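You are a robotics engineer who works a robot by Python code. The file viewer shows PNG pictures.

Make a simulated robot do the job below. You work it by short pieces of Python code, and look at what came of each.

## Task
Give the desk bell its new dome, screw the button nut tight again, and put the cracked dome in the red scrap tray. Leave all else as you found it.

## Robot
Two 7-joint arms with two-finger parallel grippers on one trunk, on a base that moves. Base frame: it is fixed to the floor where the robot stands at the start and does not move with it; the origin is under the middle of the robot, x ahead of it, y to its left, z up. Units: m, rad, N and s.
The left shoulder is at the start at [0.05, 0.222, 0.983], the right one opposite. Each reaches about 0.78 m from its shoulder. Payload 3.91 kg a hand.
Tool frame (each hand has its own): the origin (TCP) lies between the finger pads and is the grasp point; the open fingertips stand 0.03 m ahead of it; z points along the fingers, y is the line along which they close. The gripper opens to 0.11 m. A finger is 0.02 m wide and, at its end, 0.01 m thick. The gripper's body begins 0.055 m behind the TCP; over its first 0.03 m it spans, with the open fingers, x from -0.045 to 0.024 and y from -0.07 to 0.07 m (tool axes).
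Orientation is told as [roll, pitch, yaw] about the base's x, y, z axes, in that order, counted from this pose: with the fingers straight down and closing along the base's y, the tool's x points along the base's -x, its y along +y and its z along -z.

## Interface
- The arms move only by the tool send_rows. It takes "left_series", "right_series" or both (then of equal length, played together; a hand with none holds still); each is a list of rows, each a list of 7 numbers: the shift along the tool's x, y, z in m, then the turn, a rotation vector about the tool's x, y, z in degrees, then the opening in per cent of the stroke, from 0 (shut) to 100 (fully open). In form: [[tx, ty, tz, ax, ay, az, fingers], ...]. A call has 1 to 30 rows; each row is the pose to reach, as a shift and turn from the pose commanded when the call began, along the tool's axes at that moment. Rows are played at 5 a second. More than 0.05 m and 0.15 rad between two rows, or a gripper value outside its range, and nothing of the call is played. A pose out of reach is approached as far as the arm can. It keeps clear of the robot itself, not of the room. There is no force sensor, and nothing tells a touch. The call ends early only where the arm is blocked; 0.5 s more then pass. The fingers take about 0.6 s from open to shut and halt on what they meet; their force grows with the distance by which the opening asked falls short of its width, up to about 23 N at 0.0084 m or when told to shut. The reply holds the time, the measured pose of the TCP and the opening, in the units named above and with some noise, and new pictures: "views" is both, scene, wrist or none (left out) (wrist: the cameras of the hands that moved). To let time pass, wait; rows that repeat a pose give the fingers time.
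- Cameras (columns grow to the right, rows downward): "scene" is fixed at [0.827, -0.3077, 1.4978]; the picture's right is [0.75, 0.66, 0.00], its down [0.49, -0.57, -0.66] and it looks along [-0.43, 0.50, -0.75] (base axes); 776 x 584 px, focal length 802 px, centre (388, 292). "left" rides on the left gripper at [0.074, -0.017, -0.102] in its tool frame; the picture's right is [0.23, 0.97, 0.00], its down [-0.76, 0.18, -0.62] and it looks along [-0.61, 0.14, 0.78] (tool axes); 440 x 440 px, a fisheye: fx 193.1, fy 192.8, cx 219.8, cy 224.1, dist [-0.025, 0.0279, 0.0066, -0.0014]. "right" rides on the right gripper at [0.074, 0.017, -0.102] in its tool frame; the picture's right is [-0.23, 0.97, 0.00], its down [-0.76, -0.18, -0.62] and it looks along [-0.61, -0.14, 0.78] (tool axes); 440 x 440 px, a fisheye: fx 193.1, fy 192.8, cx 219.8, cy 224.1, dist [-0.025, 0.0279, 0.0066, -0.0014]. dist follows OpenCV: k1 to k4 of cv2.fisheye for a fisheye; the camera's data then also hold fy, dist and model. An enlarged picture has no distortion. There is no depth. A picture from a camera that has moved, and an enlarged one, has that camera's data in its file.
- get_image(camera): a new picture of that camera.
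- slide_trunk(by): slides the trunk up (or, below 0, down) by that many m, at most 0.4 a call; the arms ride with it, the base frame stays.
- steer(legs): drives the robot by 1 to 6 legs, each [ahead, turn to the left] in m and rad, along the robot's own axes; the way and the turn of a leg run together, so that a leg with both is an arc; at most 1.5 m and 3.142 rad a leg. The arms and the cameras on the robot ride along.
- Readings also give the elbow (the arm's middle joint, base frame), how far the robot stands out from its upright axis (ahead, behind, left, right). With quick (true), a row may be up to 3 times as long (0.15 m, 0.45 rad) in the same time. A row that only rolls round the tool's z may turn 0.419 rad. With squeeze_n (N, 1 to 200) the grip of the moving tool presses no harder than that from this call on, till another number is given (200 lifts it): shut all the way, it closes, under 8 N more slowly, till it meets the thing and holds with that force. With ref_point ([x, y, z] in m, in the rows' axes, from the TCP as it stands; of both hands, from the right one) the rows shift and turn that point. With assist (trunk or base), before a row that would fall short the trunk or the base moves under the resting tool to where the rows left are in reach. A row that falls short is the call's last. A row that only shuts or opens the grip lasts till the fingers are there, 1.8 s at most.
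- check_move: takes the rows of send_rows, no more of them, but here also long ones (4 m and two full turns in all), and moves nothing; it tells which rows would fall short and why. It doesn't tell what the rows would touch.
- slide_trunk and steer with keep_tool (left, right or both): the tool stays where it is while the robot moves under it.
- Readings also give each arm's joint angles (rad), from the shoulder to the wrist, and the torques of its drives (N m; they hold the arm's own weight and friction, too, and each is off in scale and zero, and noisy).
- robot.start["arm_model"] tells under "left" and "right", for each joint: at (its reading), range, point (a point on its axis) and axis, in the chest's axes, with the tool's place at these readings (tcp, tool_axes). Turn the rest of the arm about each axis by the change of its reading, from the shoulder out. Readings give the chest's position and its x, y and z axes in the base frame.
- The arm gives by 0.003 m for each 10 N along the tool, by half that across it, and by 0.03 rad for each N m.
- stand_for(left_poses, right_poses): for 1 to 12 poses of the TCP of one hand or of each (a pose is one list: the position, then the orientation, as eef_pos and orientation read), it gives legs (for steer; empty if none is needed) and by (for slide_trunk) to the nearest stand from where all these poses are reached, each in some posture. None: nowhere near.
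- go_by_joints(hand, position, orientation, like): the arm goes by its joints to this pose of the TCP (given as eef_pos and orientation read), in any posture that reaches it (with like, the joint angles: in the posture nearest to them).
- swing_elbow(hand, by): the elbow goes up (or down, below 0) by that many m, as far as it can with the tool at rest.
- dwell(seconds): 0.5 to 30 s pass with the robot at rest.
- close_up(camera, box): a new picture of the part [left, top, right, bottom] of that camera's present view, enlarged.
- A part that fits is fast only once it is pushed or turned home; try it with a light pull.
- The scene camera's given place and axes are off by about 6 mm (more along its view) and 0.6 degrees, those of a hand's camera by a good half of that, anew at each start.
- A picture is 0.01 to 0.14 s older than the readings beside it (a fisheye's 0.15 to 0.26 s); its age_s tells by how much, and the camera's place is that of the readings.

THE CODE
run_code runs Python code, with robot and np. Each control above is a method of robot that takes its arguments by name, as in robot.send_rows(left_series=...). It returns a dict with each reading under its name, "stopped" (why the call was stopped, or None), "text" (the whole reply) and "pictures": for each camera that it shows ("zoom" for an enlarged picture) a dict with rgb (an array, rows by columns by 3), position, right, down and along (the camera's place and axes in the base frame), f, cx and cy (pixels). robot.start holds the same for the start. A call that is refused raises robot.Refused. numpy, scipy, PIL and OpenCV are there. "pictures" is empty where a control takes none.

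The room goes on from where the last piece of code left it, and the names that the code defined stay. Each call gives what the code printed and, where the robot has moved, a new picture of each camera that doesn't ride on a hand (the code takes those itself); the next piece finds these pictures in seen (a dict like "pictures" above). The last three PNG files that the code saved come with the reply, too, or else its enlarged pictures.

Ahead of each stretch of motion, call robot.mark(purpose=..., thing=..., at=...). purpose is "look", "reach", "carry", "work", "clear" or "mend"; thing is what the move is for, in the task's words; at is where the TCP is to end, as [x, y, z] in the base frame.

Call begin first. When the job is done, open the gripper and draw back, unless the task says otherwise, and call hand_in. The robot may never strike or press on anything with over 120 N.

Request:
begin()

```text
The code runs in /workdir/runs/start0.
t: 0.0
left_eef_pos: [0.4332, 0.2642, 1.0165]
left_orientation: [0.001, 0.0, 0.0]
left_gripper_width: 0.1101
left_joint angles: [2.03, 0.857, -1.473, 1.555, -1.253, 2.011, -2.358]
left_joint torques: [11.72, -3.04, 6.37, -1.41, 0.04, -0.13, -0.06]
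left_elbow: [0.2397, 0.433, 1.0781]
right_eef_pos: [0.3936, -0.0919, 1.021]
right_orientation: [0.0, 0.001, -0.001]
right_gripper_width: 0.11
right_joint angles: [1.915, 0.456, -1.244, 1.627, -1.203, 2.011, -1.836]
right_joint torques: [12.39, 0.83, 5.31, -1.25, -0.02, -0.03, -0.04]
right_elbow: [0.3086, -0.3364, 1.0823]
trunk travel left (down, up): [-0.225, 0.257]
robot x, y, heading: [0.0007, 0.0035, -0.004]
stands out: [0.481, 0.293, 0.499, 0.404]
chest position: [-0.0002, 0.001, 0.9829]
chest axes: [[1.0, 0.0, 0.0], [0.0, 1.0, 0.0], [0.0, 0.0, 1.0]]
at 0 s; pictures: scene
```

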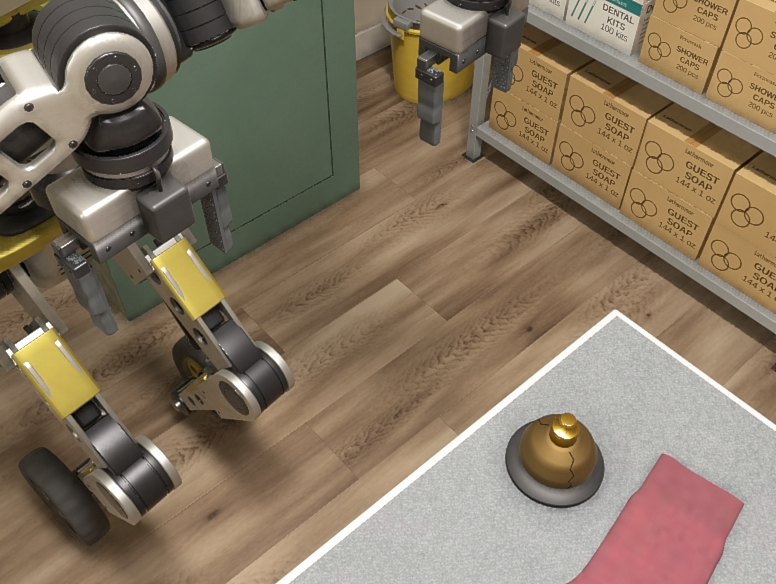

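```python
from PIL import Image
print(robot.start.keys())
print(robot.start['text'])
print(robot.start['arm_model'])
def save(p,name):
    Image.fromarray(np.asarray(p['rgb']).astype('uint8')).save(name)
for c in ['left','right']:
    r=robot.get_image(camera=c)
    p=r['pictures'][c]
    print({k:v for k,v in p.items() if k!='rgb'})
    save(p,c+'.png')
r=robot.close_up(camera='scene',box=[480,380,640,520])
save(r['pictures']['zoom'],'z.png')
print({k:v for k,v in r['pictures']['zoom'].items() if k!='rgb'})
```

```text
dict_keys(['stopped', 'text', 't', 'left_eef_pos', 'left_orientation', 'left_gripper_width', 'left_joint angles', 'left_joint torques', 'left_elbow', 'right_eef_pos', 'right_orientation', 'right_gripper_width', 'right_joint angles', 'right_joint torques', 'right_elbow', 'trunk travel left (down, up)', 'robot x, y, heading', 'stands out', 'chest position', 'chest axes', 'pictures', 'arm_model'])
t: 0.0
left_eef_pos: [0.4332, 0.2642, 1.0165]
left_orientation: [0.001, 0.0, 0.0]
left_gripper_width: 0.1101
left_joint angles: [2.03, 0.857, -1.473, 1.555, -1.253, 2.011, -2.358]
left_joint torques: [11.72, -3.04, 6.37, -1.41, 0.04, -0.13, -0.06]
left_elbow: [0.2397, 0.433, 1.0781]
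right_eef_pos: [0.3936, -0.0919, 1.021]
right_orientation: [0.0, 0.001, -0.001]
right_gripper_width: 0.11
right_joint angles: [1.915, 0.456, -1.244, 1.627, -1.203, 2.011, -1.836]
right_joint torques: [12.39, 0.83, 5.31, -1.25, -0.02, -0.03, -0.04]
right_elbow: [0.3086, -0.3364, 1.0823]
trunk travel left (down, up): [-0.225, 0.257]
robot x, y, heading: [0.0007, 0.0035, -0.004]
stands out: [0.481, 0.293, 0.499, 0.404]
chest position: [-0.0002, 0.001, 0.9829]
chest axes: [[1.0, 0.0, 0.0], [0.0, 1.0, 0.0], [0.0, 0.0, 1.0]]
{'left': {'at': [2.02999, 0.85783, -1.47376, 1.55491, -1.25262, 2.00992, -2.35777], 'range': [[-1.15192, 2.96706], [-0.40143, 2.56563], [-2.56563, 2.56563], [0.03491, 2.51327], [-2.86234, 2.86234], [-2.00713, 2.00713], [-3.00197, 3.00197]], 'point': [[0.05, 0.1578, 0.0], [0.05, 0.2222, 0.0], [0.1023, 0.2898, 0.0259], [0.2371, 0.4343, 0.0947], [0.3077, 0.3908, 0.1395], [0.4333, 0.2657, 0.2228], [0.4333, 0.2657, 0.1678]], 'axis': [[0.0, -1.0, 0.0], [-0.4433, 0.0, 0.8964], [-0.5863, -0.7564, -0.2899], [0.5069, -0.0634, -0.8597], [-0.6412, 0.6389, -0.4251], [0.7058, 0.7084, 0.0001], [0.0, -0.0001, 1.0]], 'slides': [False, False, False, False, False, False, False], 'tcp': [0.4333, 0.2657, 0.0328], 'tool_axes': [[-1.0, -0.0002, 0.0], [-0.0002, 1.0, 0.0001], [0.0, 0.0001, -1.0]]}, 'right': {'at': [1.91428, 0.45501, -1.24372, 1.62595, -1.20166, 2.00992, -1.83556], 'range': [[-1.15192, 2.96706], [-0.40143, 2.56563], [-2.56563, 2.56563], [0.03491, 2.51327], [-2.86234, 2.86234], [-2.00713, 2.00713], [-3.00197, 3.00197]], 'point': [[0.05, -0.1578, 0.0], [0.05, -0.2222, 0.0], [0.1255, -0.2615, 0.027], [0.3074, -0.336, 0.0989], [0.3464, -0.2633, 0.1446], [0.3927, -0.0923, 0.2279], [0.3927, -0.0922, 0.1729]], 'axis': [[0.0, -1.0, 0.0], [0.3367, 0.0, -0.9416], [0.8458, -0.4395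, 0.3025], [-0.4518, -0.2885, 0.8442], [0.2367, 0.8736, 0.4252], [-0.9652, 0.2614, 0.0001], [-0.0001, 0.0, -1.0]], 'slides': [False, False, False, False, False, False, False], 'tcp': [0.3927, -0.0922, 0.0379], 'tool_axes': [[-1.0, -0.0003, 0.0001], [-0.0003, 1.0, 0.0], [-0.0001, 0.0, -1.0]]}}
{'position': array([0.3606, 0.2491, 1.1169]), 'right': array([-2.260e-01,  9.741e-01,  4.000e-04]), 'down': array([0.7619, 0.1765, 0.6232]), 'along': array([ 0.607 ,  0.1412, -0.782 ]), 'f': 193.1, 'cx': 219.8, 'cy': 224.1, 'fy': 192.8, 'dist': array([-0.025 ,  0.0279,  0.0066, -0.0014]), 'model': 'fisheye', 'age_s': 0.218}
{'position': array([ 0.3177, -0.0733,  1.1226]), 'right': array([0.2267, 0.9739, 0.0013]), 'down': array([ 0.7621, -0.1783,  0.6225]), 'along': array([ 0.6065, -0.1401, -0.7826]), 'f': 193.1, 'cx': 219.8, 'cy': 224.1, 'fy': 192.8, 'dist': array([-0.025 ,  0.0279,  0.0066, -0.0014]), 'model': 'fisheye', 'age_s': 0.203}
{'position': array([ 0.827 , -0.3077,  1.4978]), 'right': array([0.7545, 0.6563, 0.    ]), 'down': array([ 0.4936, -0.5675, -0.659 ]), 'along': array([-0.4325,  0.4972, -0.7521]), 'f': 3346.6, 'cx': -329.5, 'cy': -367.1, 'age_s': 0.122}
at 0 s; pictures: left.png, right.png, z.png
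```

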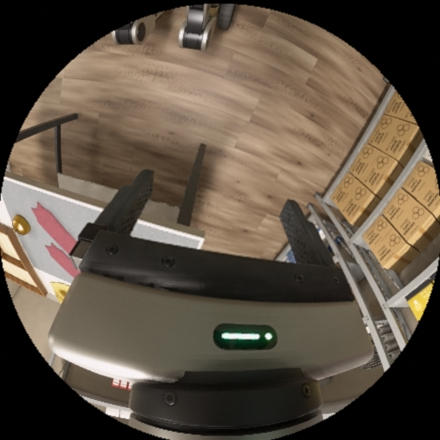

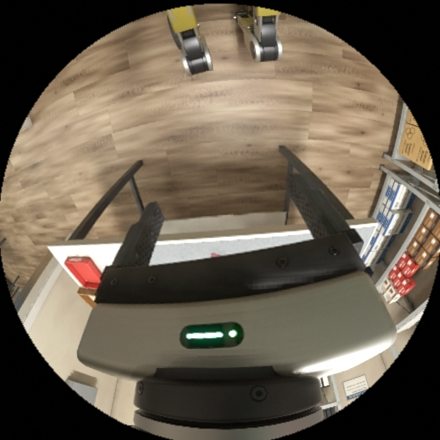

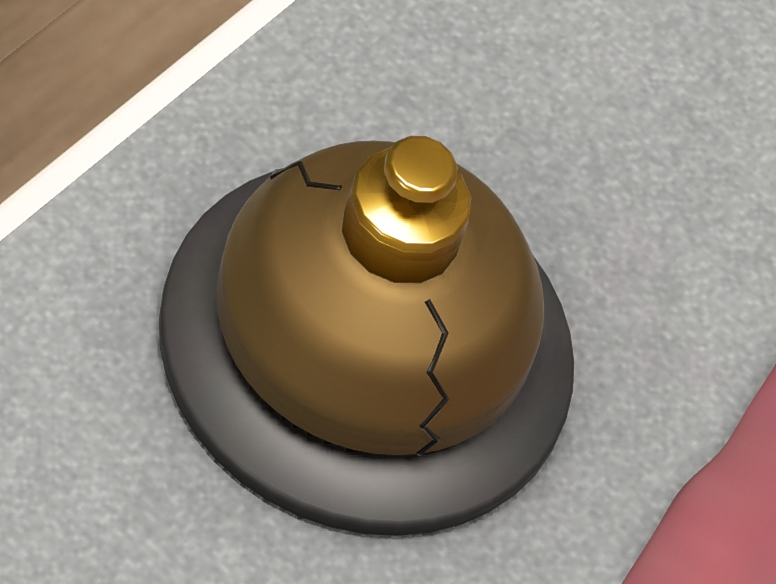

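```python
r=robot.close_up(camera='left',box=[0,170,130,320]); zl=r['pictures']['zoom']; save(zl,'zl.png')
print({k:v for k,v in zl.items() if k!='rgb'}, zl['rgb'].shape)
r=robot.close_up(camera='right',box=[30,210,150,330]); zr=r['pictures']['zoom']; save(zr,'zr.png')
print({k:v for k,v in zr.items() if k!='rgb'})
r=robot.close_up(camera='right',box=[130,160,390,300]); zr2=r['pictures']['zoom']; save(zr2,'zr2.png')
print({k:v for k,v in zr2.items() if k!='rgb'})
```

```text
{'position': array([0.3606, 0.2491, 1.1169]), 'right': array([-2.260e-01,  9.741e-01,  4.000e-04]), 'down': array([0.7619, 0.1765, 0.6232]), 'along': array([ 0.607 ,  0.1412, -0.782 ]), 'f': 102.6, 'cx': 219.8, 'cy': 219.8, 'age_s': 0.218} (440, 440, 3)
{'position': array([ 0.3177, -0.0733,  1.1226]), 'right': array([0.2267, 0.9739, 0.0013]), 'down': array([ 0.7621, -0.1783,  0.6225]), 'along': array([ 0.6065, -0.1401, -0.7826]), 'f': 325.2, 'cx': 563.4, 'cy': 80.4, 'age_s': 0.203}
{'position': array([ 0.3177, -0.0733,  1.1226]), 'right': array([0.2267, 0.9739, 0.0013]), 'down': array([ 0.7621, -0.1783,  0.6225]), 'along': array([ 0.6065, -0.1401, -0.7826]), 'f': 238.9, 'cx': 127.9, 'cy': 207.8, 'age_s': 0.203}
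at 0 s; pictures: zl.png, zr.png, zr2.png
```

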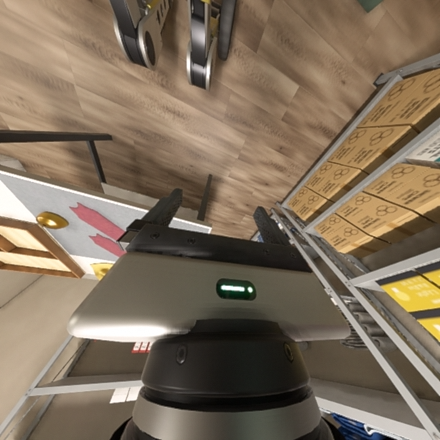

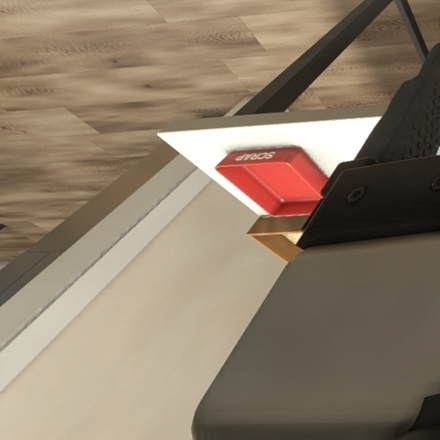

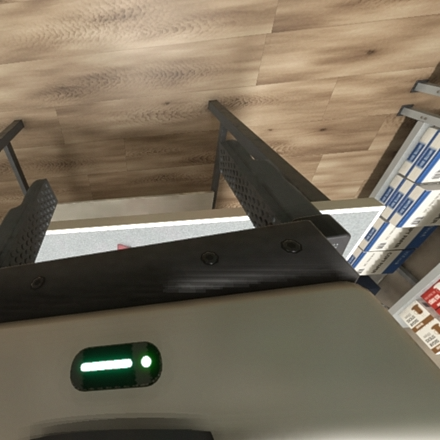

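```python
import cv2
from scipy.spatial.transform import Rotation as Rot
def ray(p,u,v):
    if p.get('model')=='fisheye':
        x=(u-p['cx'])/p['f']; y=(v-p['cy'])/p['fy']
        rd=np.hypot(x,y); k=p['dist']; th=rd
        for _ in range(30):
            f=th*(1+k[0]*th**2+k[1]*th**4+k[2]*th**6+k[3]*th**8)-rd
            df=1+3*k[0]*th**2+5*k[1]*th**4+7*k[2]*th**6+9*k[3]*th**8
            th-=f/df
        s=np.sin(th)/max(rd,1e-9)
        d=np.array([x*s,y*s,np.cos(th)])
    else:
        d=np.array([(u-p['cx'])/p['f'],(v-p['cy'])/p.get('fy',p['f']),1.0])
    w=d[0]*np.array(p['right'])+d[1]*np.array(p['down'])+d[2]*np.array(p['along'])
    return w/np.linalg.norm(w)
def hit(p,u,v,z):
    d=ray(p,u,v); o=np.array(p['position'])
    return o+d*(z-o[2])/d[2]
def proj(p,P):
    P=np.asarray(P,float); q=P-np.array(p['position'])
    x=q@np.array(p['right']); y=q@np.array(p['down']); z=q@np.array(p['along'])
    if p.get('model')=='fisheye':
        r=np.hypot(x,y); th=np.arctan2(r,z); k=p['dist']
        rd=th*(1+k[0]*th**2+k[1]*th**4+k[2]*th**6+k[3]*th**8)
        s=rd/np.maximum(r,1e-9)
        return np.stack([p['cx']+p['f']*x*s,p['cy']+p['fy']*y*s],-1)
    return np.stack([p['cx']+p['f']*x/z,p['cy']+p.get('fy',p['f'])*y/z],-1)
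def tri(obs):
    A=np.zeros((3,3));b=np.zeros(3)
    for p,u,v in obs:
        d=ray(p,u,v);M=np.eye(3)-np.outer(d,d);A+=M;b+=M@np.array(p['position'])
    X=np.linalg.solve(A,b)
    return X,[float(np.linalg.norm(np.cross(X-np.array(p['position']),ray(p,u,v)))) for p,u,v in obs]
def look_view(p,target,fov=40,n=700,up=(0,0,1)):
    o=np.array(p['position']);a=np.array(target,float)-o;a/=np.linalg.norm(a)
    r=np.cross(a,up);r/=np.linalg.norm(r);d=np.cross(a,r)
    f=n/2/np.tan(np.radians(fov/2))
    U,V=np.meshgrid(np.arange(n)-n/2,np.arange(n)-n/2)
    P=o+a+U[...,None]/f*r+V[...,None]/f*d
    uv=proj(p,P).astype('float32')
    im=cv2.remap(np.asarray(p['rgb']).astype('uint8'),uv[...,0],uv[...,1],cv2.INTER_CUBIC)
    return dict(rgb=im,position=o,right=r,down=d,along=a,f=f,cx=n/2,cy=n/2)
L0=robot.get_image(camera='left')['pictures']['left'];R0=robot.get_image(camera='right')['pictures']['right']
S0=robot.get_image(camera='scene')['pictures']['scene']
print(tri([(S0,616,311),(L0,204,238)]))
print(tri([(S0,616,311),(R0,383,221)]))
print(tri([(S0,616,311),(R0,383,221),(L0,204,238)]))
d=ray(L0,35,240); v=look_view(L0,L0['position']+d,fov=60); save(v,'v1.png'); v1=v
d=ray(R0,85,265); v=look_view(R0,R0['position']+d,fov=40); save(v,'v2.png'); v2=v
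```

```text
(array([0.64234571, 0.28252746, 0.81616294]), [0.004201090173652724, 0.004201090173652567])
(array([0.64222447, 0.29284962, 0.81594035]), [0.0040109159527340794, 0.0040109159527341705])
(array([0.63952002, 0.28488335, 0.81967246]), [0.005012701900758696, 0.006992434704987615, 0.006560196131426302])
at 0 s; pictures: v1.png, v2.png
```

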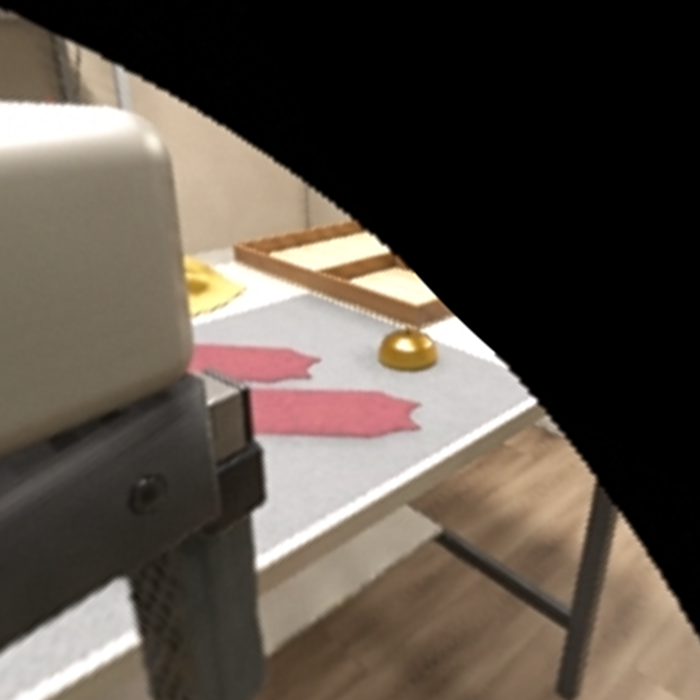

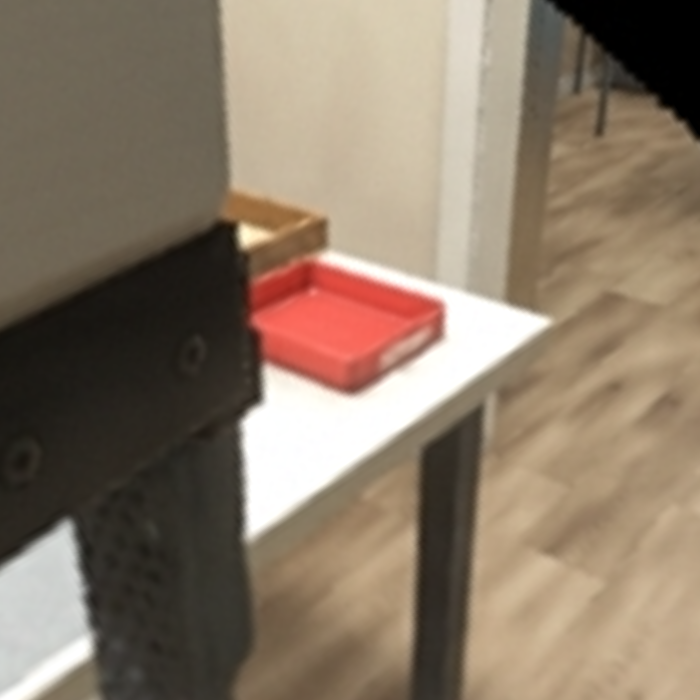

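```python
zt=0.817
print('table corner',hit(S0,616,311,zt),'edge',hit(S0,280,582,zt),hit(S0,775,424,zt))
print('bell base',hit(S0,555,462,zt+0.008), hit(S0,506,460,zt+0.008),hit(S0,604,462,zt+0.008))
print('sock',hit(S0,665,455,zt),hit(S0,743,504,zt),hit(S0,575,582,zt))
print('new dome',hit(v1,408,358,zt),hit(v1,378,358,zt),hit(v1,438,358,zt))
print('sock ends',hit(v1,418,402,zt),hit(v1,418,430,zt),hit(v1,320,360,zt),hit(v1,312,380,zt))
print('wood tray',hit(v1,422,328,zt),hit(v1,236,262,zt))
print('mat',hit(v1,312,294,zt),hit(v1,535,398,zt))
print('red tray',[hit(v2,u,v,zt+0.025) for u,v in [(348,364),(445,304),(312,260)]],hit(v2,348,392,zt))
print('table corner R',hit(v2,553,321,zt))
r=robot.close_up(camera='scene',box=[505,400,605,510]); zb=r['pictures']['zoom'];save(zb,'z.png')
print({k:v for k,v in zb.items() if k!='rgb'},zb['rgb'].shape)
r=robot.close_up(camera='left',box=[5,200,55,250]); zd=r['pictures']['zoom'];save(zd,'z2.png')
print({k:v for k,v in zd.items() if k!='rgb'},zd['rgb'].shape)
```

```text
table corner [0.64396985 0.2866935  0.817     ] edge [ 0.58250357 -0.16764622  0.817     ] [0.83701082 0.26224663 0.817     ]
bell base [0.69808872 0.07977385 0.825     ] [0.66208948 0.05126043 0.825     ] [0.7328558  0.11001591 0.825     ]
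sock [0.77188922 0.15987372 0.817     ] [0.85035786 0.16097898 0.817     ] [ 0.7732235  -0.00174895  0.817     ]
new dome [ 0.72564131 -0.29167092  0.817     ] [ 0.75272217 -0.26891745  0.817     ] [ 0.69856045 -0.31442439  0.817     ]
sock ends [ 0.65630339 -0.21047235  0.817     ] [ 0.62580671 -0.16557854  0.817     ] [ 0.80129601 -0.22081755  0.817     ] [ 0.77293291 -0.17710382  0.817     ]
wood tray [ 0.76593204 -0.38121236  0.817     ] [ 1.19981331 -0.43089489  0.817     ]
mat [ 0.97272928 -0.38902409  0.817     ] [ 0.56874466 -0.2951255   0.817     ]
red tray [array([ 0.58524689, -0.52016597,  0.842     ]), array([ 0.57241772, -0.6303348 ,  0.842     ]), array([ 0.69587466, -0.65106744,  0.842     ])] [ 0.5898348  -0.52779111  0.817     ]
table corner R [ 0.51432587 -0.6935473   0.817     ]
{'position': array([ 0.827 , -0.3077,  1.4978]), 'right': array([0.7545, 0.6563, 0.    ]), 'down': array([ 0.4936, -0.5675, -0.659 ]), 'along': array([-0.4325,  0.4972, -0.7521]), 'f': 4259.3, 'cx': -498.6, 'cy': -573.4, 'age_s': 0.122} (584, 776, 3)
{'position': array([0.3606, 0.2491, 1.1169]), 'right': array([-2.260e-01,  9.741e-01,  4.000e-04]), 'down': array([0.7619, 0.1765, 0.6232]), 'along': array([ 0.607 ,  0.1412, -0.782 ]), 'f': 550.7, 'cx': 1072.7, 'cy': 215.3, 'age_s': 0.218} (440, 440, 3)
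at 0 s; pictures: z.png, z2.png
```

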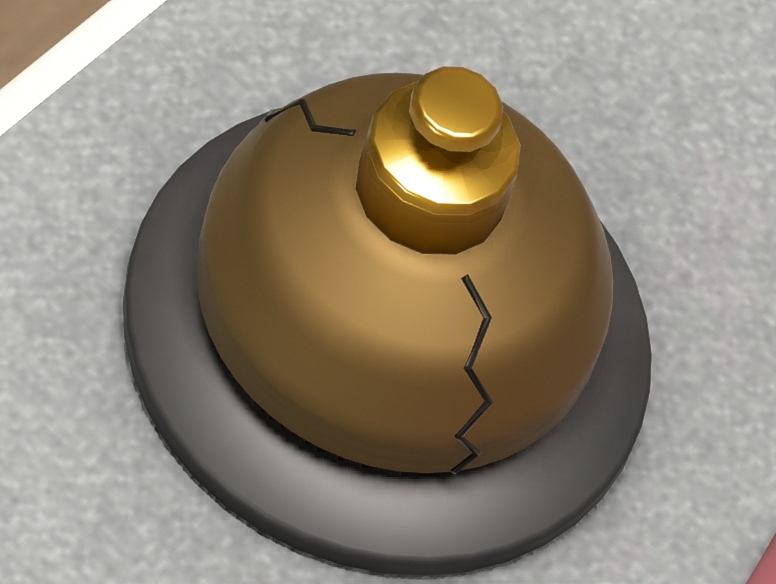

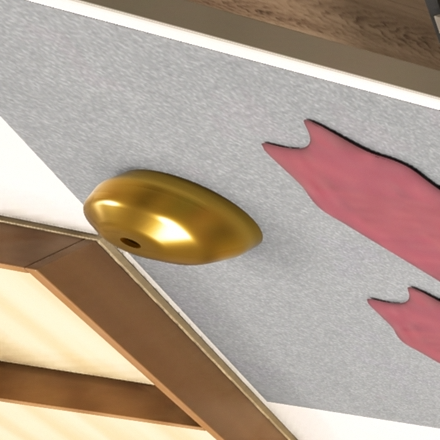

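```python
from scipy.optimize import least_squares
def circ(c,r,z,n=180):
    t=np.linspace(0,2*np.pi,n,endpoint=False)
    return np.stack([c[0]+r*np.cos(t),c[1]+r*np.sin(t),np.full(n,z)],-1)
def fitc(p,pts,z):
    P=np.array([hit(p,u,v,z)[:2] for u,v in pts])
    s=least_squares(lambda q:np.linalg.norm(P-q[:2],axis=1)-q[2],[*P.mean(0),0.02])
    return s.x,np.abs(s.fun).max()
def fitz(p,pts,c,z0):
    def f(q):
        P=np.array([hit(p,u,v,q[1])[:2] for u,v in pts]);return np.linalg.norm(P-c,axis=1)-q[0]
    s=least_squares(f,[0.02,z0]);return s.x,np.abs(s.fun).max()
basepts=[(124,320),(140,390),(180,452),(250,518),(330,559),(420,575),(500,566),(580,524),(630,455),(650,385)]
q,e=fitc(zb,basepts,zt+0.001);print('base bottom',q,e); cb=q[:2]
print('base top rim',fitz(zb,[(126,270),(145,200),(190,150),(250,116),(612,240),(640,300),(650,360)],cb,0.82))
print('dome rim',fitz(zb,[(199,290),(215,345),(260,402),(330,450),(400,471),(470,471),(540,443),(590,385),(610,310)],cb,0.83))
print('nut bottom',fitz(zb,[(357,188),(368,218),(392,242),(425,254),(460,253),(488,240),(506,212)],cb,0.86))
print('nut top',fitz(zb,[(366,143),(376,174),(402,196),(436,207),(474,205),(504,188),(519,160)],cb,0.87))
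print('button top',fitz(zb,[(412,100),(422,78),(450,67),(480,74),(499,98),(499,120),(480,136),(450,137),(424,124)],cb,0.89))
print('wheels',hit(S0,90,540,0.0),hit(S0,165,490,0.2),hit(S0,285,375,0.2))
print(robot.stand_for(left_poses=[[0.698,0.08,0.9,0,0,0],[0.698,0.08,0.97,0,0,0]],right_poses=[[0.698,0.08,0.86,0,0,0],[0.698,0.08,0.95,0,0,0],[0.726,-0.29,0.85,0,0,0],[0.64,-0.585,0.86,0,0,0],[0.68,0.07,0.845,0,-1.0,0.5]])['text'])
```

```text
base bottom [0.69696219 0.08312375 0.04648731] 0.0005493514441667416
base top rim (array([0.04732688, 0.81959864]), np.float64(0.001276060774068409))
dome rim (array([0.03596931, 0.83447449]), np.float64(0.0003493076148095575))
nut bottom (array([0.01268737, 0.86648985]), np.float64(0.00019877759933341344))
nut top (array([0.01243447, 0.88042674]), np.float64(0.0009468190975559995))
button top (array([0.00713288, 0.89395039]), np.float64(0.0005231685352503051))
wheels [-5.08155653e-02 -1.85456342e-01 -2.22044605e-16] [ 0.08867382 -0.05980195  0.2       ] [0.07025803 0.25275242 0.2       ]
legs: [[0.3, 0.0]]
by: 0.1
at 0 s; pictures: scene
```

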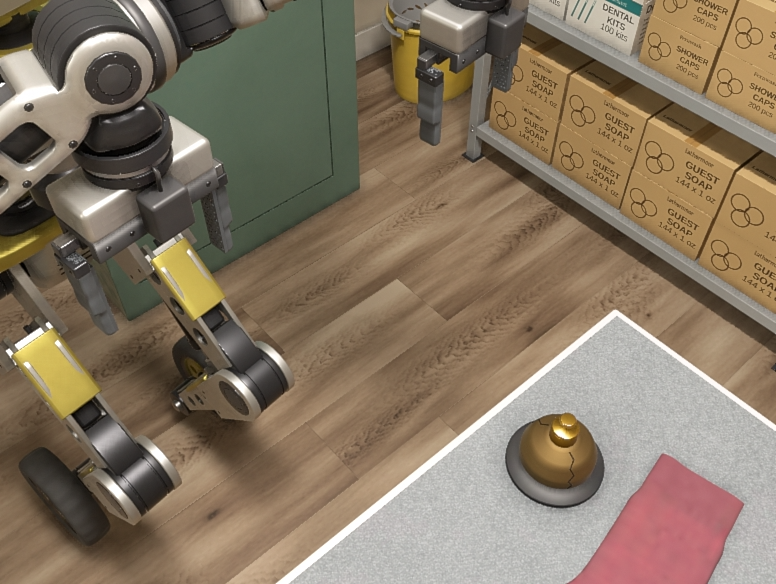

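```python
r=robot.close_up(camera='scene',box=[0,90,300,350]); zg=r['pictures']['zoom'];save(zg,'z.png')
r=robot.close_up(camera='scene',box=[380,0,580,160]); zg2=r['pictures']['zoom'];save(zg2,'z2.png')
AM=robot.start['arm_model']
R0m=np.diag([-1.,1,-1])
def Rof(o): return Rot.from_euler('xyz',o).as_matrix()@R0m
def oof(R): return Rot.from_matrix(R@R0m).as_euler('xyz')
def fk(h,q,allp=False):
    m=AM[h];R=np.eye(3);t=np.zeros(3);pts=[]
    for i in range(7):
        a=np.array(m['axis'][i]);a/=np.linalg.norm(a);p=np.array(m['point'][i])
        pts.append(R@p+t)
        Ri=Rot.from_rotvec(a*(q[i]-m['at'][i])).as_matrix()
        t=R@(p-Ri@p)+t;R=R@Ri
    T=R@np.array(m['tcp'])+t;A=R@np.array(m['tool_axes']).T
    return (T,A,np.array(pts)) if allp else (T,A)
def ik(h,P,R,chest,q0,w=0.003):
    rg=np.array(AM[h]['range']);q0=np.clip(q0,rg[:,0]+1e-3,rg[:,1]-1e-3)
    def f(q):
        T,A=fk(h,q)
        return np.r_[T+chest-P,0.2*Rot.from_matrix(A@R.T).as_rotvec(),w*(q-q0)]
    s=least_squares(f,q0,bounds=(rg[:,0],rg[:,1]))
    return s.x,np.linalg.norm(s.fun[:6])
np.set_printoptions(precision=4,suppress=True,linewidth=160)
for ch in [(0.2,0,1.08),(0.25,0,1.08),(0.3,0,1.08),(0.25,0,1.03),(0.25,0,0.983)]:
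    ch=np.array(ch);print('chest',ch)
    for nm,h,P,o in [('nut','left',(0.697,0.083,0.9),(0,0,0)),('nutup','left',(0.66,0.2,0.97),(0,0,0)),('hold','right',(0.677,0.071,0.842),(0,-1.05,0.5)),('dome','right',(0.697,0.083,0.865),(0,0,0.5)),('domeup','right',(0.697,0.083,0.93),(0,0,0.5)),('tray','right',(0.64,-0.585,0.86),(0,0,-0.13)),('new','right',(0.726,-0.29,0.85),(0,0,0))]:
        q,e=ik(h,np.array(P),Rof(o),ch,np.array(AM[h]['at']))
        print('  ',nm,q.round(2),round(e,4),'elbow',(fk(h,q,True)[2][3]+ch).round(2))
```

```text
chest [0.2  0.   1.08]
   nut [ 1.63  0.4  -1.63  1.43 -1.51  1.55 -2.11] 0.0 elbow [0.53 0.32 1.1 ]
   nutup [ 1.77  0.78 -1.58  1.69 -1.41  1.68 -2.22] 0.0 elbow [0.47 0.42 1.12]
   hold [ 1.85 -0.01 -2.35  1.85 -2.86  0.96 -0.92] 0.0047 elbow [ 0.54 -0.2   1.15]
   dome [ 1.53 -0.14 -1.6   0.93 -1.59  1.53 -2.57] 0.0001 elbow [ 0.54 -0.16  1.07]
   domeup [ 1.64 -0.15 -1.53  0.92 -1.53  1.63 -2.57] 0.0001 elbow [ 0.54 -0.16  1.1 ]
   tray [ 1.68  1.3  -1.83  1.21 -1.57  1.4  -3.  ] 0.0315 elbow [ 0.35 -0.5   1.09]
   new [ 1.47  0.8  -1.55  1.35 -1.63  1.51 -2.59] 0.0001 elbow [ 0.47 -0.42  1.06]
chest [0.25 0.   1.08]
   nut [ 1.63  0.48 -1.62  1.68 -1.52  1.55 -1.95] 0.0 elbow [0.57 0.34 1.1 ]
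   nutup [ 1.79  0.88 -1.57  1.92 -1.38  1.68 -2.09] 0.0 elbow [0.5  0.44 1.12]
   hold [ 1.94 -0.14 -2.42  2.01 -2.86  1.1  -0.71] 0.002 elbow [ 0.58 -0.17  1.17]
   dome [ 1.52 -0.05 -1.59  1.23 -1.61  1.54 -2.36] 0.0001 elbow [ 0.6  -0.19  1.07]
   domeup [ 1.63 -0.05 -1.52  1.22 -1.53  1.64 -2.36] 0.0001 elbow [ 0.6  -0.19  1.1 ]
   tray [ 1.82  1.46 -1.96  1.38 -1.59  1.42 -3.  ] 0.0252 elbow [ 0.35 -0.52  1.09]
   new [ 1.46  0.95 -1.55  1.62 -1.64  1.51 -2.47] 0.0001 elbow [ 0.49 -0.45  1.06]
chest [0.3  0.   1.08]
   nut [ 1.64  0.55 -1.61  1.9  -1.52  1.54 -1.79] 0.0001 elbow [0.61 0.36 1.1 ]
   nutup [ 1.82  0.97 -1.56  2.12 -1.34  1.68 -1.97] 0.0001 elbow [0.53 0.46 1.13]
   hold [ 1.85 -0.11 -2.33  2.14 -2.86  1.3  -0.79] 0.0007 elbow [ 0.64 -0.17  1.15]
   dome [ 1.52 -0.   -1.59  1.46 -1.62  1.54 -2.18] 0.0 elbow [ 0.65 -0.2   1.06]
   domeup [ 1.63 -0.01 -1.5   1.46 -1.52  1.65 -2.18] 0.0 elbow [ 0.65 -0.2   1.1 ]
   tray [ 1.15  1.62 -1.28  1.55 -1.61  1.44 -3.  ] 0.0228 elbow [ 0.36 -0.52  1.08]
   new [ 1.45  1.08 -1.55  1.85 -1.65  1.5  -2.37] 0.0001 elbow [ 0.51 -0.48  1.06]
chest [0.25 0.   1.03]
   nut [ 1.73  0.48 -1.58  1.66 -1.43  1.62 -1.96] 0.0 elbow [0.57 0.34 1.07]
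   nutup [ 1.88  0.85 -1.53  1.85 -1.29  1.78 -2.1 ] 0.0 elbow [0.5  0.43 1.1 ]
   hold [ 1.51  0.26 -1.86  2.09 -2.86  1.27 -1.47] 0.0003 elbow [ 0.59 -0.28  1.01]
   dome [ 1.61 -0.05 -1.53  1.23 -1.55  1.62 -2.36] 0.0001 elbow [ 0.6  -0.19  1.04]
   domeup [ 1.72 -0.07 -1.46  1.18 -1.47  1.72 -2.38] 0.0001 elbow [ 0.59 -0.18  1.08]
   tray [ 2.    1.46 -1.99  1.39 -1.59  1.57 -3.  ] 0.0264 elbow [ 0.35 -0.52  1.04]
   new [ 1.54  0.95 -1.49  1.63 -1.59  1.62 -2.47] 0.0001 elbow [ 0.49 -0.45  1.03]
chest [0.25  0.    0.983]
   nut [ 1.82  0.46 -1.55  1.61 -1.34  1.69 -1.98] 0.0 elbow [0.57 0.34 1.05]
   nutup [ 1.97  0.81 -1.49  1.77 -1.22  1.87 -2.12] 0.0 elbow [0.5  0.42 1.07]
   hold [ 1.51  0.3  -1.69  2.13 -2.75  1.33 -1.62] 0.0002 elbow [ 0.59 -0.29  0.96]
   dome [ 1.69 -0.06 -1.48  1.2  -1.49  1.69 -2.37] 0.0001 elbow [ 0.59 -0.18  1.02]
   domeup [ 1.8  -0.09 -1.41  1.11 -1.43  1.8  -2.41] 0.0001 elbow [ 0.59 -0.18  1.05]
   tray [ 2.13  1.44 -2.    1.37 -1.59  1.69 -3.  ] 0.0282 elbow [ 0.35 -0.51  1.01]
   new [ 1.61  0.94 -1.44  1.61 -1.54  1.73 -2.47] 0.0 elbow [ 0.49 -0.45  0.99]
at 0 s; pictures: z.png, z2.png
```

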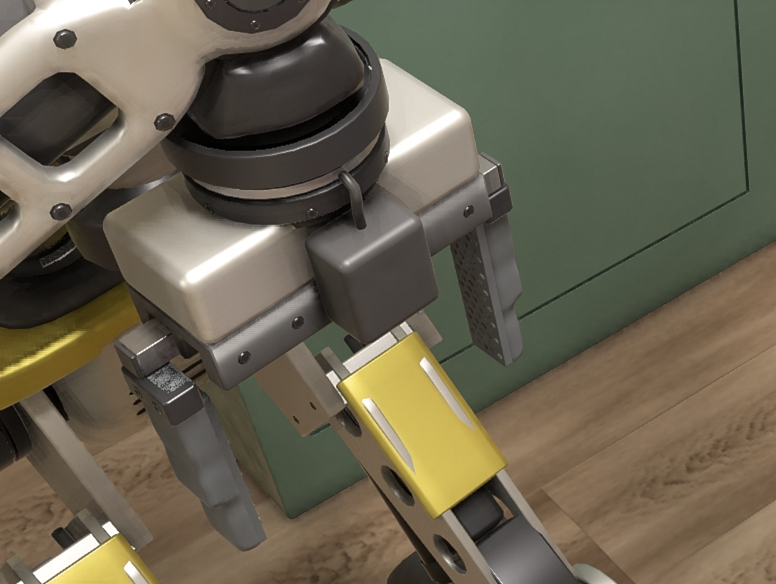

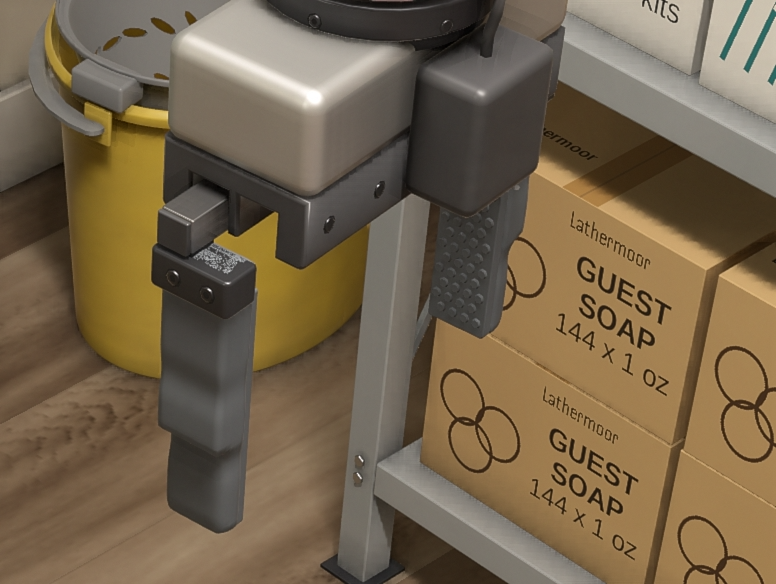

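```python
def holdpose(c,zt,a,yaw,clear=0.001,ahead=0.002):
    R=Rof((0,-(np.pi/2-np.radians(a)),yaw))
    corner=np.array([c[0]+ahead*np.cos(yaw),c[1]+ahead*np.sin(yaw),zt+clear])
    return corner-R@np.array([0.01,0,0.03]),R
def ikpath(h,q,P0,Ra,P1,Rb,ch,n=8):
    rv=Rot.from_matrix(Rb@Ra.T).as_rotvec()
    for s in np.linspace(0,1,n+1)[1:]:
        q,e=ik(h,P0+(P1-P0)*s,Rot.from_rotvec(rv*s).as_matrix()@Ra,ch,q,w=0.002)
    return q,e
for ch in [(0.2,0,0.983),(0.24,0,0.983),(0.24,0,1.02)]:
    ch=np.array(ch);print('chest',ch)
    q0=np.array(AM['right']['at']);T0,A0=fk('right',q0)
    for a in (22,30):
      for yaw in (-0.1,0.15,0.4):
        P,R=holdpose(cb,zt,a,yaw)
        q,e=ikpath('right',q0,T0+ch,A0,P,R,ch)
        cam=P+R@np.array([0.074,0.017,-0.102])
        n=np.array([np.cos(-0.131),np.sin(-0.131)])
        print('  ',a,yaw,q.round(2),round(e,4),'elbow',(fk('right',q,True)[2][3]+ch).round(2),'cam',cam.round(3),'beyond edge',round(-(cam[:2]-np.array([0.644,0.2867]))@n,3))
print(proj(zg,np.array([0.3177,-0.0733,1.1226])),proj(zg2,np.array([0.3606,0.2491,1.1169])))
```

```text
chest [0.2   0.    0.983]
   22 -0.1 [ 1.7  -0.14 -1.92  1.7  -2.57  1.71 -1.09] 0.0 elbow [ 0.54 -0.16  1.01] cam [0.555 0.114 0.808] beyond edge 0.066
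   22 0.15 [ 1.63  0.05 -1.87  1.87 -2.78  1.54 -1.26] 0.0 elbow [ 0.55 -0.22  0.99] cam [0.552 0.078 0.808] beyond edge 0.064
   22 0.4 [ 1.69  0.2  -1.94  1.97 -2.86  1.25 -1.3 ] 0.0001 elbow [ 0.54 -0.26  1.01] cam [0.557 0.043 0.808] beyond edge 0.054
   30 -0.1 [ 1.71 -0.1  -1.85  1.68 -2.45  1.64 -1.17] 0.0 elbow [ 0.54 -0.17  1.02] cam [0.555 0.114 0.829] beyond edge 0.066
   30 0.15 [ 1.65  0.07 -1.79  1.84 -2.61  1.49 -1.36] 0.0 elbow [ 0.55 -0.22  1.  ] cam [0.552 0.078 0.829] beyond edge 0.064
   30 0.4 [ 1.54  0.24 -1.7   1.93 -2.7   1.27 -1.61] 0.0 elbow [ 0.54 -0.27  0.97] cam [0.557 0.043 0.829] beyond edge 0.054
chest [0.24  0.    0.983]
   22 -0.1 [ 1.74 -0.18 -1.93  1.81 -2.51  1.81 -1.  ] 0.0 elbow [ 0.58 -0.15  1.02] cam [0.555 0.114 0.808] beyond edge 0.066
   22 0.15 [ 1.66  0.01 -1.89  1.98 -2.74  1.66 -1.17] 0.0 elbow [ 0.59 -0.21  1.  ] cam [0.552 0.078 0.808] beyond edge 0.064
   22 0.4 [ 1.7   0.17 -1.94  2.09 -2.86  1.38 -1.25] 0.0001 elbow [ 0.59 -0.25  1.01] cam [0.557 0.043 0.808] beyond edge 0.054
   30 -0.1 [ 1.74 -0.13 -1.85  1.79 -2.4   1.74 -1.07] 0.0 elbow [ 0.58 -0.16  1.03] cam [0.555 0.114 0.829] beyond edge 0.066
   30 0.15 [ 1.68  0.04 -1.81  1.95 -2.58  1.59 -1.26] 0.0 elbow [ 0.59 -0.21  1.01] cam [0.552 0.078 0.829] beyond edge 0.064
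   30 0.4 [ 1.57  0.22 -1.73  2.06 -2.71  1.39 -1.51] 0.0 elbow [ 0.58 -0.27  0.98] cam [0.557 0.043 0.829] beyond edge 0.054
chest [0.24 0.   1.02]
   22 -0.1 [ 1.65 -0.2  -1.99  1.77 -2.59  1.8  -0.96] 0.0 elbow [ 0.58 -0.15  1.03] cam [0.555 0.114 0.808] beyond edge 0.066
   22 0.15 [ 1.58 -0.01 -1.96  1.94 -2.83  1.65 -1.14] 0.0 elbow [ 0.59 -0.2   1.02] cam [0.552 0.078 0.808] beyond edge 0.064
   22 0.4 [ 1.86  0.01 -2.2   2.05 -2.86  1.32 -0.93] 0.0001 elbow [ 0.58 -0.21  1.09] cam [0.557 0.043 0.808] beyond edge 0.054
   30 -0.1 [ 1.66 -0.15 -1.91  1.77 -2.48  1.73 -1.04] 0.0 elbow [ 0.58 -0.16  1.04] cam [0.555 0.114 0.829] beyond edge 0.066
   30 0.15 [ 1.6   0.02 -1.88  1.93 -2.67  1.58 -1.22] 0.0 elbow [ 0.59 -0.21  1.02] cam [0.552 0.078 0.829] beyond edge 0.064
   30 0.4 [ 1.49  0.21 -1.8   2.03 -2.82  1.37 -1.48] 0.0 elbow [ 0.58 -0.27  0.99] cam [0.557 0.043 0.829] beyond edge 0.054
[200.6882  54.4221] [103.9848 -64.0755]
at 0 s; pictures: none, as the robot has not moved
```

```python
robot.mark(purpose='reach',thing='desk bell',at=[0.663,0.264,1.0165])
r=robot.steer(legs=[[0.23,0.0]]);print(r['text'])
S1=r['pictures']['scene']
L1=robot.get_image(camera='left')['pictures']['left'];R1=robot.get_image(camera='right')['pictures']['right']
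save(L1,'left.png');save(R1,'right.png')
```

```text
t: 1.9
left_eef_pos: [0.659, 0.2649, 1.0157]
left_orientation: [0.001, 0.0, 0.0]
left_gripper_width: 0.1101
left_joint angles: [2.03, 0.857, -1.473, 1.555, -1.253, 2.011, -2.358]
left_joint torques: [11.9, -2.37, 6.45, -1.33, -0.02, -0.15, -0.05]
left_elbow: [0.4641, 0.4369, 1.0764]
right_eef_pos: [0.619, -0.0924, 1.0195]
right_orientation: [0.0, 0.001, -0.001]
right_gripper_width: 0.11
right_joint angles: [1.915, 0.456, -1.244, 1.627, -1.201, 2.011, -1.836]
right_joint torques: [12.65, 1.03, 5.65, -1.18, 0.01, -0.1, -0.08]
right_elbow: [0.5348, -0.3376, 1.0805]
trunk travel left (down, up): [-0.225, 0.257]
robot x, y, heading: [0.2256, -0.0003, -0.004]
stands out: [0.482, 0.293, 0.499, 0.404]
chest position: [0.2264, 0.0002, 0.9833]
chest axes: [[1.0, 0.0, -0.0001], [0.0, 1.0, 0.0], [0.0001, 0.0, 1.0]]
at 2 s; pictures: scene, left.png, right.png
```

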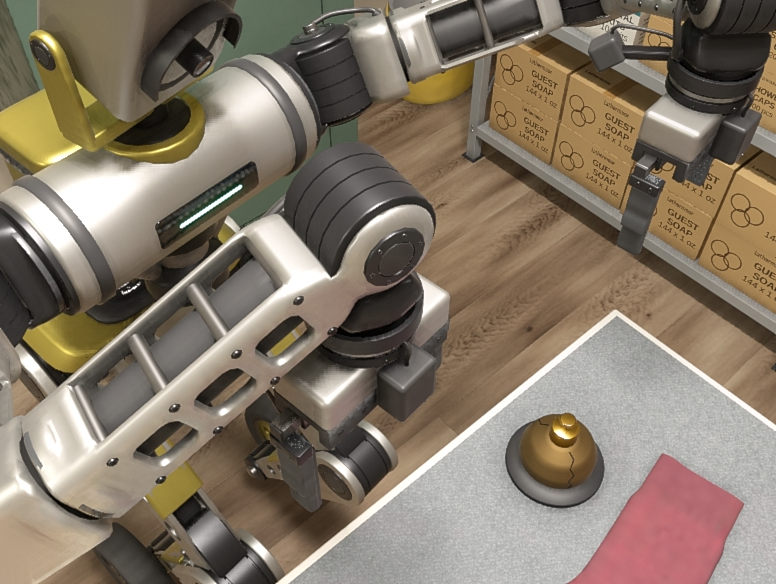

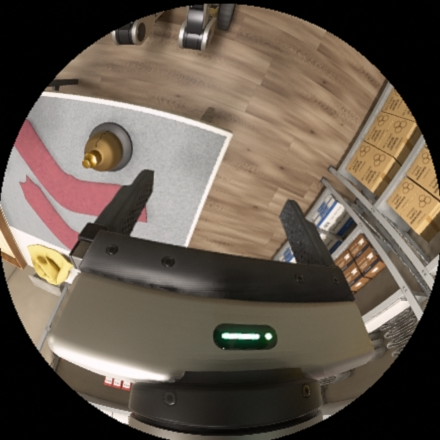

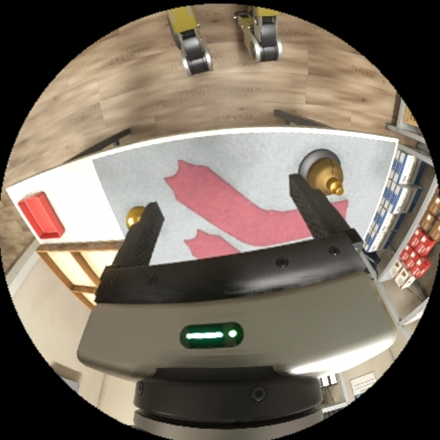

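```python
def zoom(cam,box,n=1):
    ps=[robot.close_up(camera=cam,box=box)['pictures']['zoom'] for _ in range(n)]
    p=dict(ps[0])
    for k in ['position','right','down','along']:
        p[k]=np.mean([q[k] for q in ps],0)
    p['rgb']=np.mean([q['rgb'] for q in ps],0).astype('uint8')
    return p
def info(p): print({k:v for k,v in p.items() if k!='rgb'},p['rgb'].shape)
def up(p,s=2):
    q=dict(p);q['rgb']=cv2.resize(np.asarray(p['rgb']).astype('uint8'),None,fx=s,fy=s,interpolation=cv2.INTER_CUBIC)
    q['f']=p['f']*s;q['cx']=(p['cx']+0.5)*s-0.5;q['cy']=(p['cy']+0.5)*s-0.5
    if 'fy' in p:q['fy']=p['fy']*s
    return q
for i in range(3): print(robot.get_image(camera='left')['pictures']['left']['position'])
zL=up(zoom('left',[75,113,141,179],3));info(zL);save(zL,'a.png')
zR=up(zoom('right',[290,142,352,204],3));info(zR);save(zR,'b.png')
zL2=up(zoom('left',[150,100,250,200],3));info(zL2);save(zL2,'c.png')
```

```text
[0.5856 0.2478 1.1172]
[0.5856 0.2478 1.1172]
[0.5856 0.2478 1.1172]
{'position': array([0.5856, 0.2478, 1.1172]), 'right': array([-0.2271,  0.9739,  0.0012]), 'down': array([0.7623, 0.1771, 0.6225]), 'along': array([ 0.6061,  0.1423, -0.7826]), 'f': 1358.0, 'cx': 1482.5, 'cy': 1182.3, 'age_s': 0.244} (880, 880, 3)
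{'position': array([ 0.5447, -0.0746,  1.1229]), 'right': array([ 0.2257,  0.9742, -0.0006]), 'down': array([ 0.7629, -0.1764,  0.6219]), 'along': array([ 0.6058, -0.1407, -0.7831]), 'f': 1738.0, 'cx': -665.7, 'cy': 1016.5, 'age_s': 0.196} (880, 880, 3)
{'position': array([0.5856, 0.2478, 1.1172]), 'right': array([-0.2271,  0.9739,  0.0012]), 'down': array([0.7623, 0.1771, 0.6225]), 'along': array([ 0.6061,  0.1423, -0.7826]), 'f': 1310.0, 'cx': 612.7, 'cy': 1045.7, 'age_s': 0.244} (880, 880, 3)
at 2 s; pictures: a.png, b.png, c.png
```

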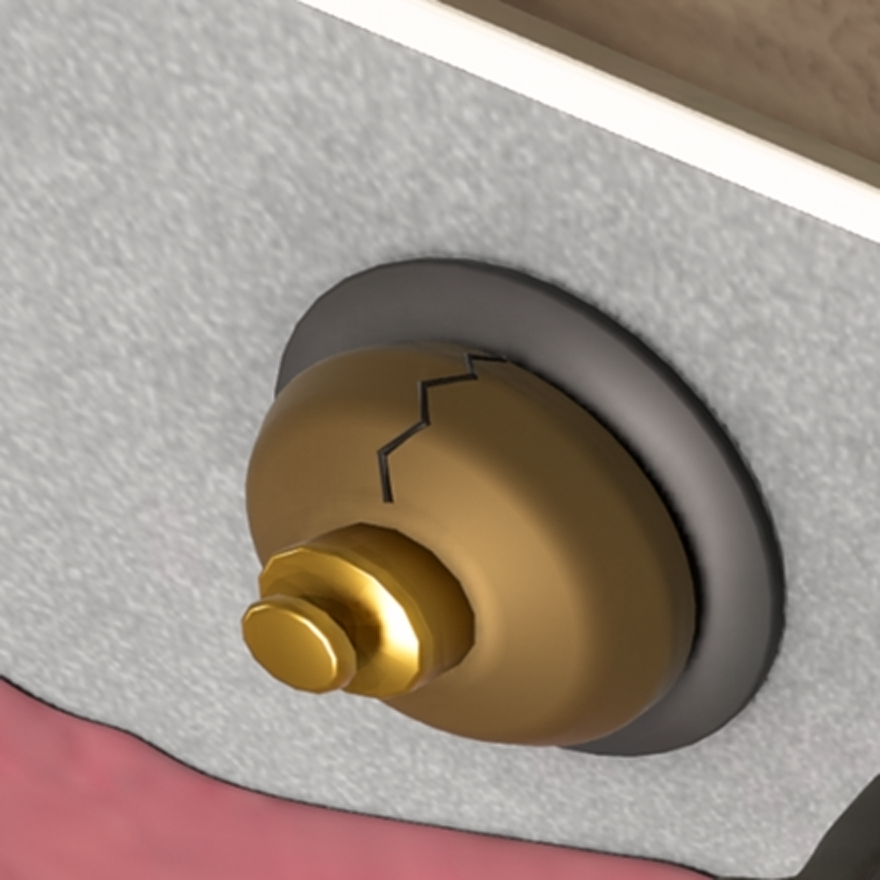

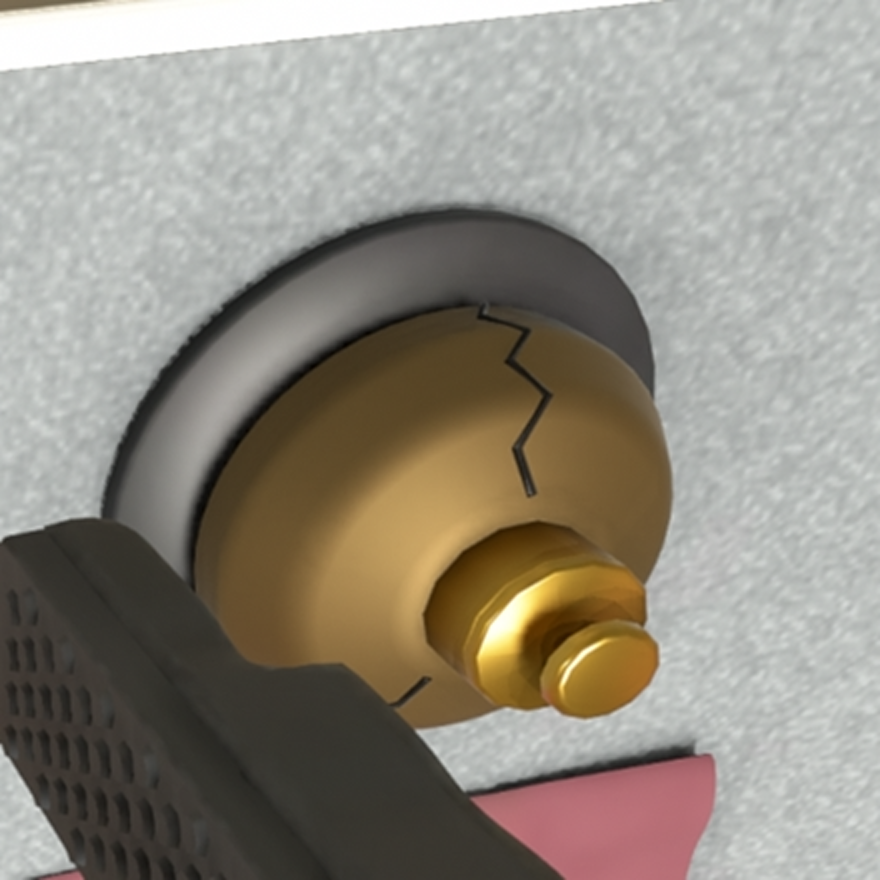

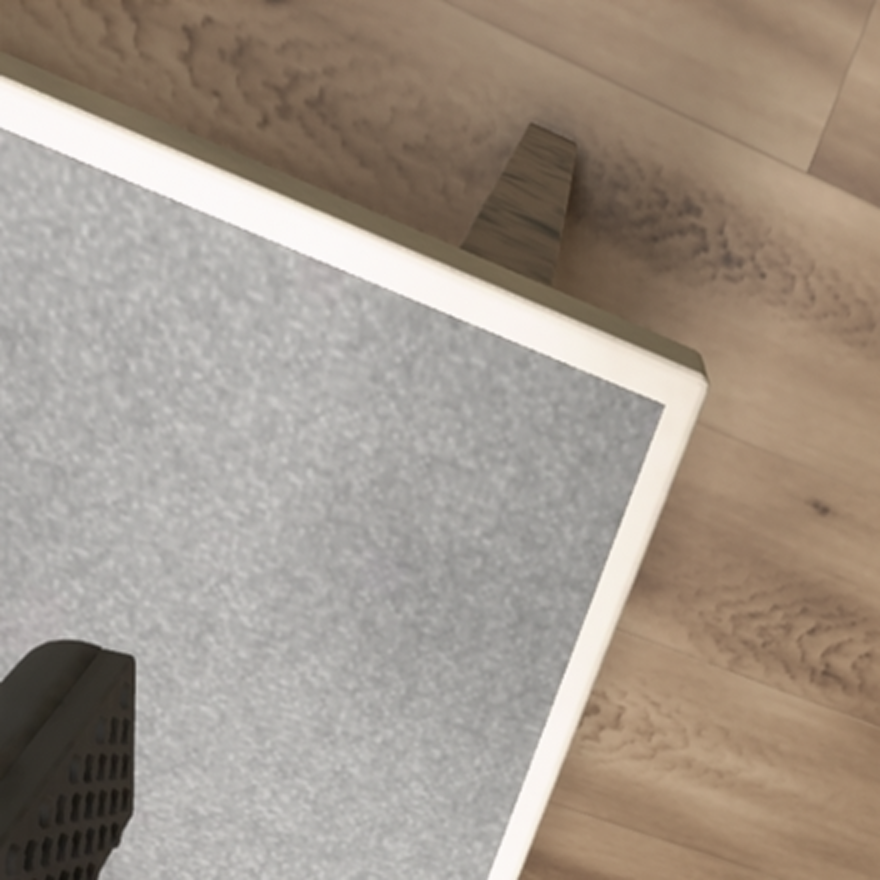

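```python
print('button',tri([(zL,290,644),(zR,611,672)]),tri([(zL,290,644),(zR,611,672),(zb,456,102)]))
for a,b in [((388,501),(532,494)),((381,455),(518,449)),((426,424),(548,396)),((423,384),(510,360)),((474,376),(527,331)),((469,356),(481,316))]:
    print(tri([(zL,*a),(zR,*b)]))
print(tri([(zb,354,132),(zL,388,501),(zR,532,494)]))
fL=up(zoom('left',[85,150,325,290]));info(fL);save(fL,'a.png')
fR=up(zoom('right',[110,150,350,290]));info(fR);save(fR,'b.png')
zR2=up(zoom('right',[360,120,420,180]));info(zR2);save(zR2,'c.png')
```

```text
button (array([0.697 , 0.0778, 0.8954]), [0.0027781846642221135, 0.0027781846642221547]) (array([0.6968, 0.079 , 0.8966]), [0.003140094525499133, 0.002956129980894302, 0.0019804907322108893])
(array([0.6818, 0.0792, 0.8665]), [0.003028242778648741, 0.003028242778648766])
(array([0.6756, 0.0778, 0.8633]), [0.0030418133697658624, 0.0030418133697660142])
(array([0.6704, 0.0835, 0.8587]), [0.00304461752866865, 0.003044617528668683])
(array([0.6661, 0.0805, 0.8525]), [0.0032053566294128048, 0.0032053566294125957])
(array([0.6646, 0.0857, 0.8466]), [0.0033145935306350956, 0.0033145935306353245])
(array([0.6633, 0.0818, 0.8404]), [0.0033452512787056263, 0.0033452512787055374])
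(array([0.6813, 0.0805, 0.8684]), [0.002097611527984879, 0.0031675504233449996, 0.0035582161446637843])
{'position': array([0.5856, 0.2478, 1.1172]), 'right': array([-0.2271,  0.9739,  0.0012]), 'down': array([0.7623, 0.1771, 0.6225]), 'along': array([ 0.6061,  0.1423, -0.7826]), 'f': 568.4, 'cx': 512.3, 'cy': 457.5, 'age_s': 0.244} (880, 880, 3)
{'position': array([ 0.5447, -0.0746,  1.1229]), 'right': array([ 0.2257,  0.9742, -0.0006]), 'down': array([ 0.7629, -0.1764,  0.6219]), 'along': array([ 0.6058, -0.1407, -0.7831]), 'f': 571.0, 'cx': 390.5, 'cy': 457.5, 'age_s': 0.196} (880, 880, 3)
{'position': array([ 0.5447, -0.0746,  1.1229]), 'right': array([ 0.2257,  0.9742, -0.0006]), 'down': array([ 0.7629, -0.1764,  0.6219]), 'along': array([ 0.6058, -0.1407, -0.7831]), 'f': 474.0, 'cx': -136.3, 'cy': 1016.7, 'age_s': 0.196} (880, 880, 3)
at 2 s; pictures: a.png, b.png, c.png
```

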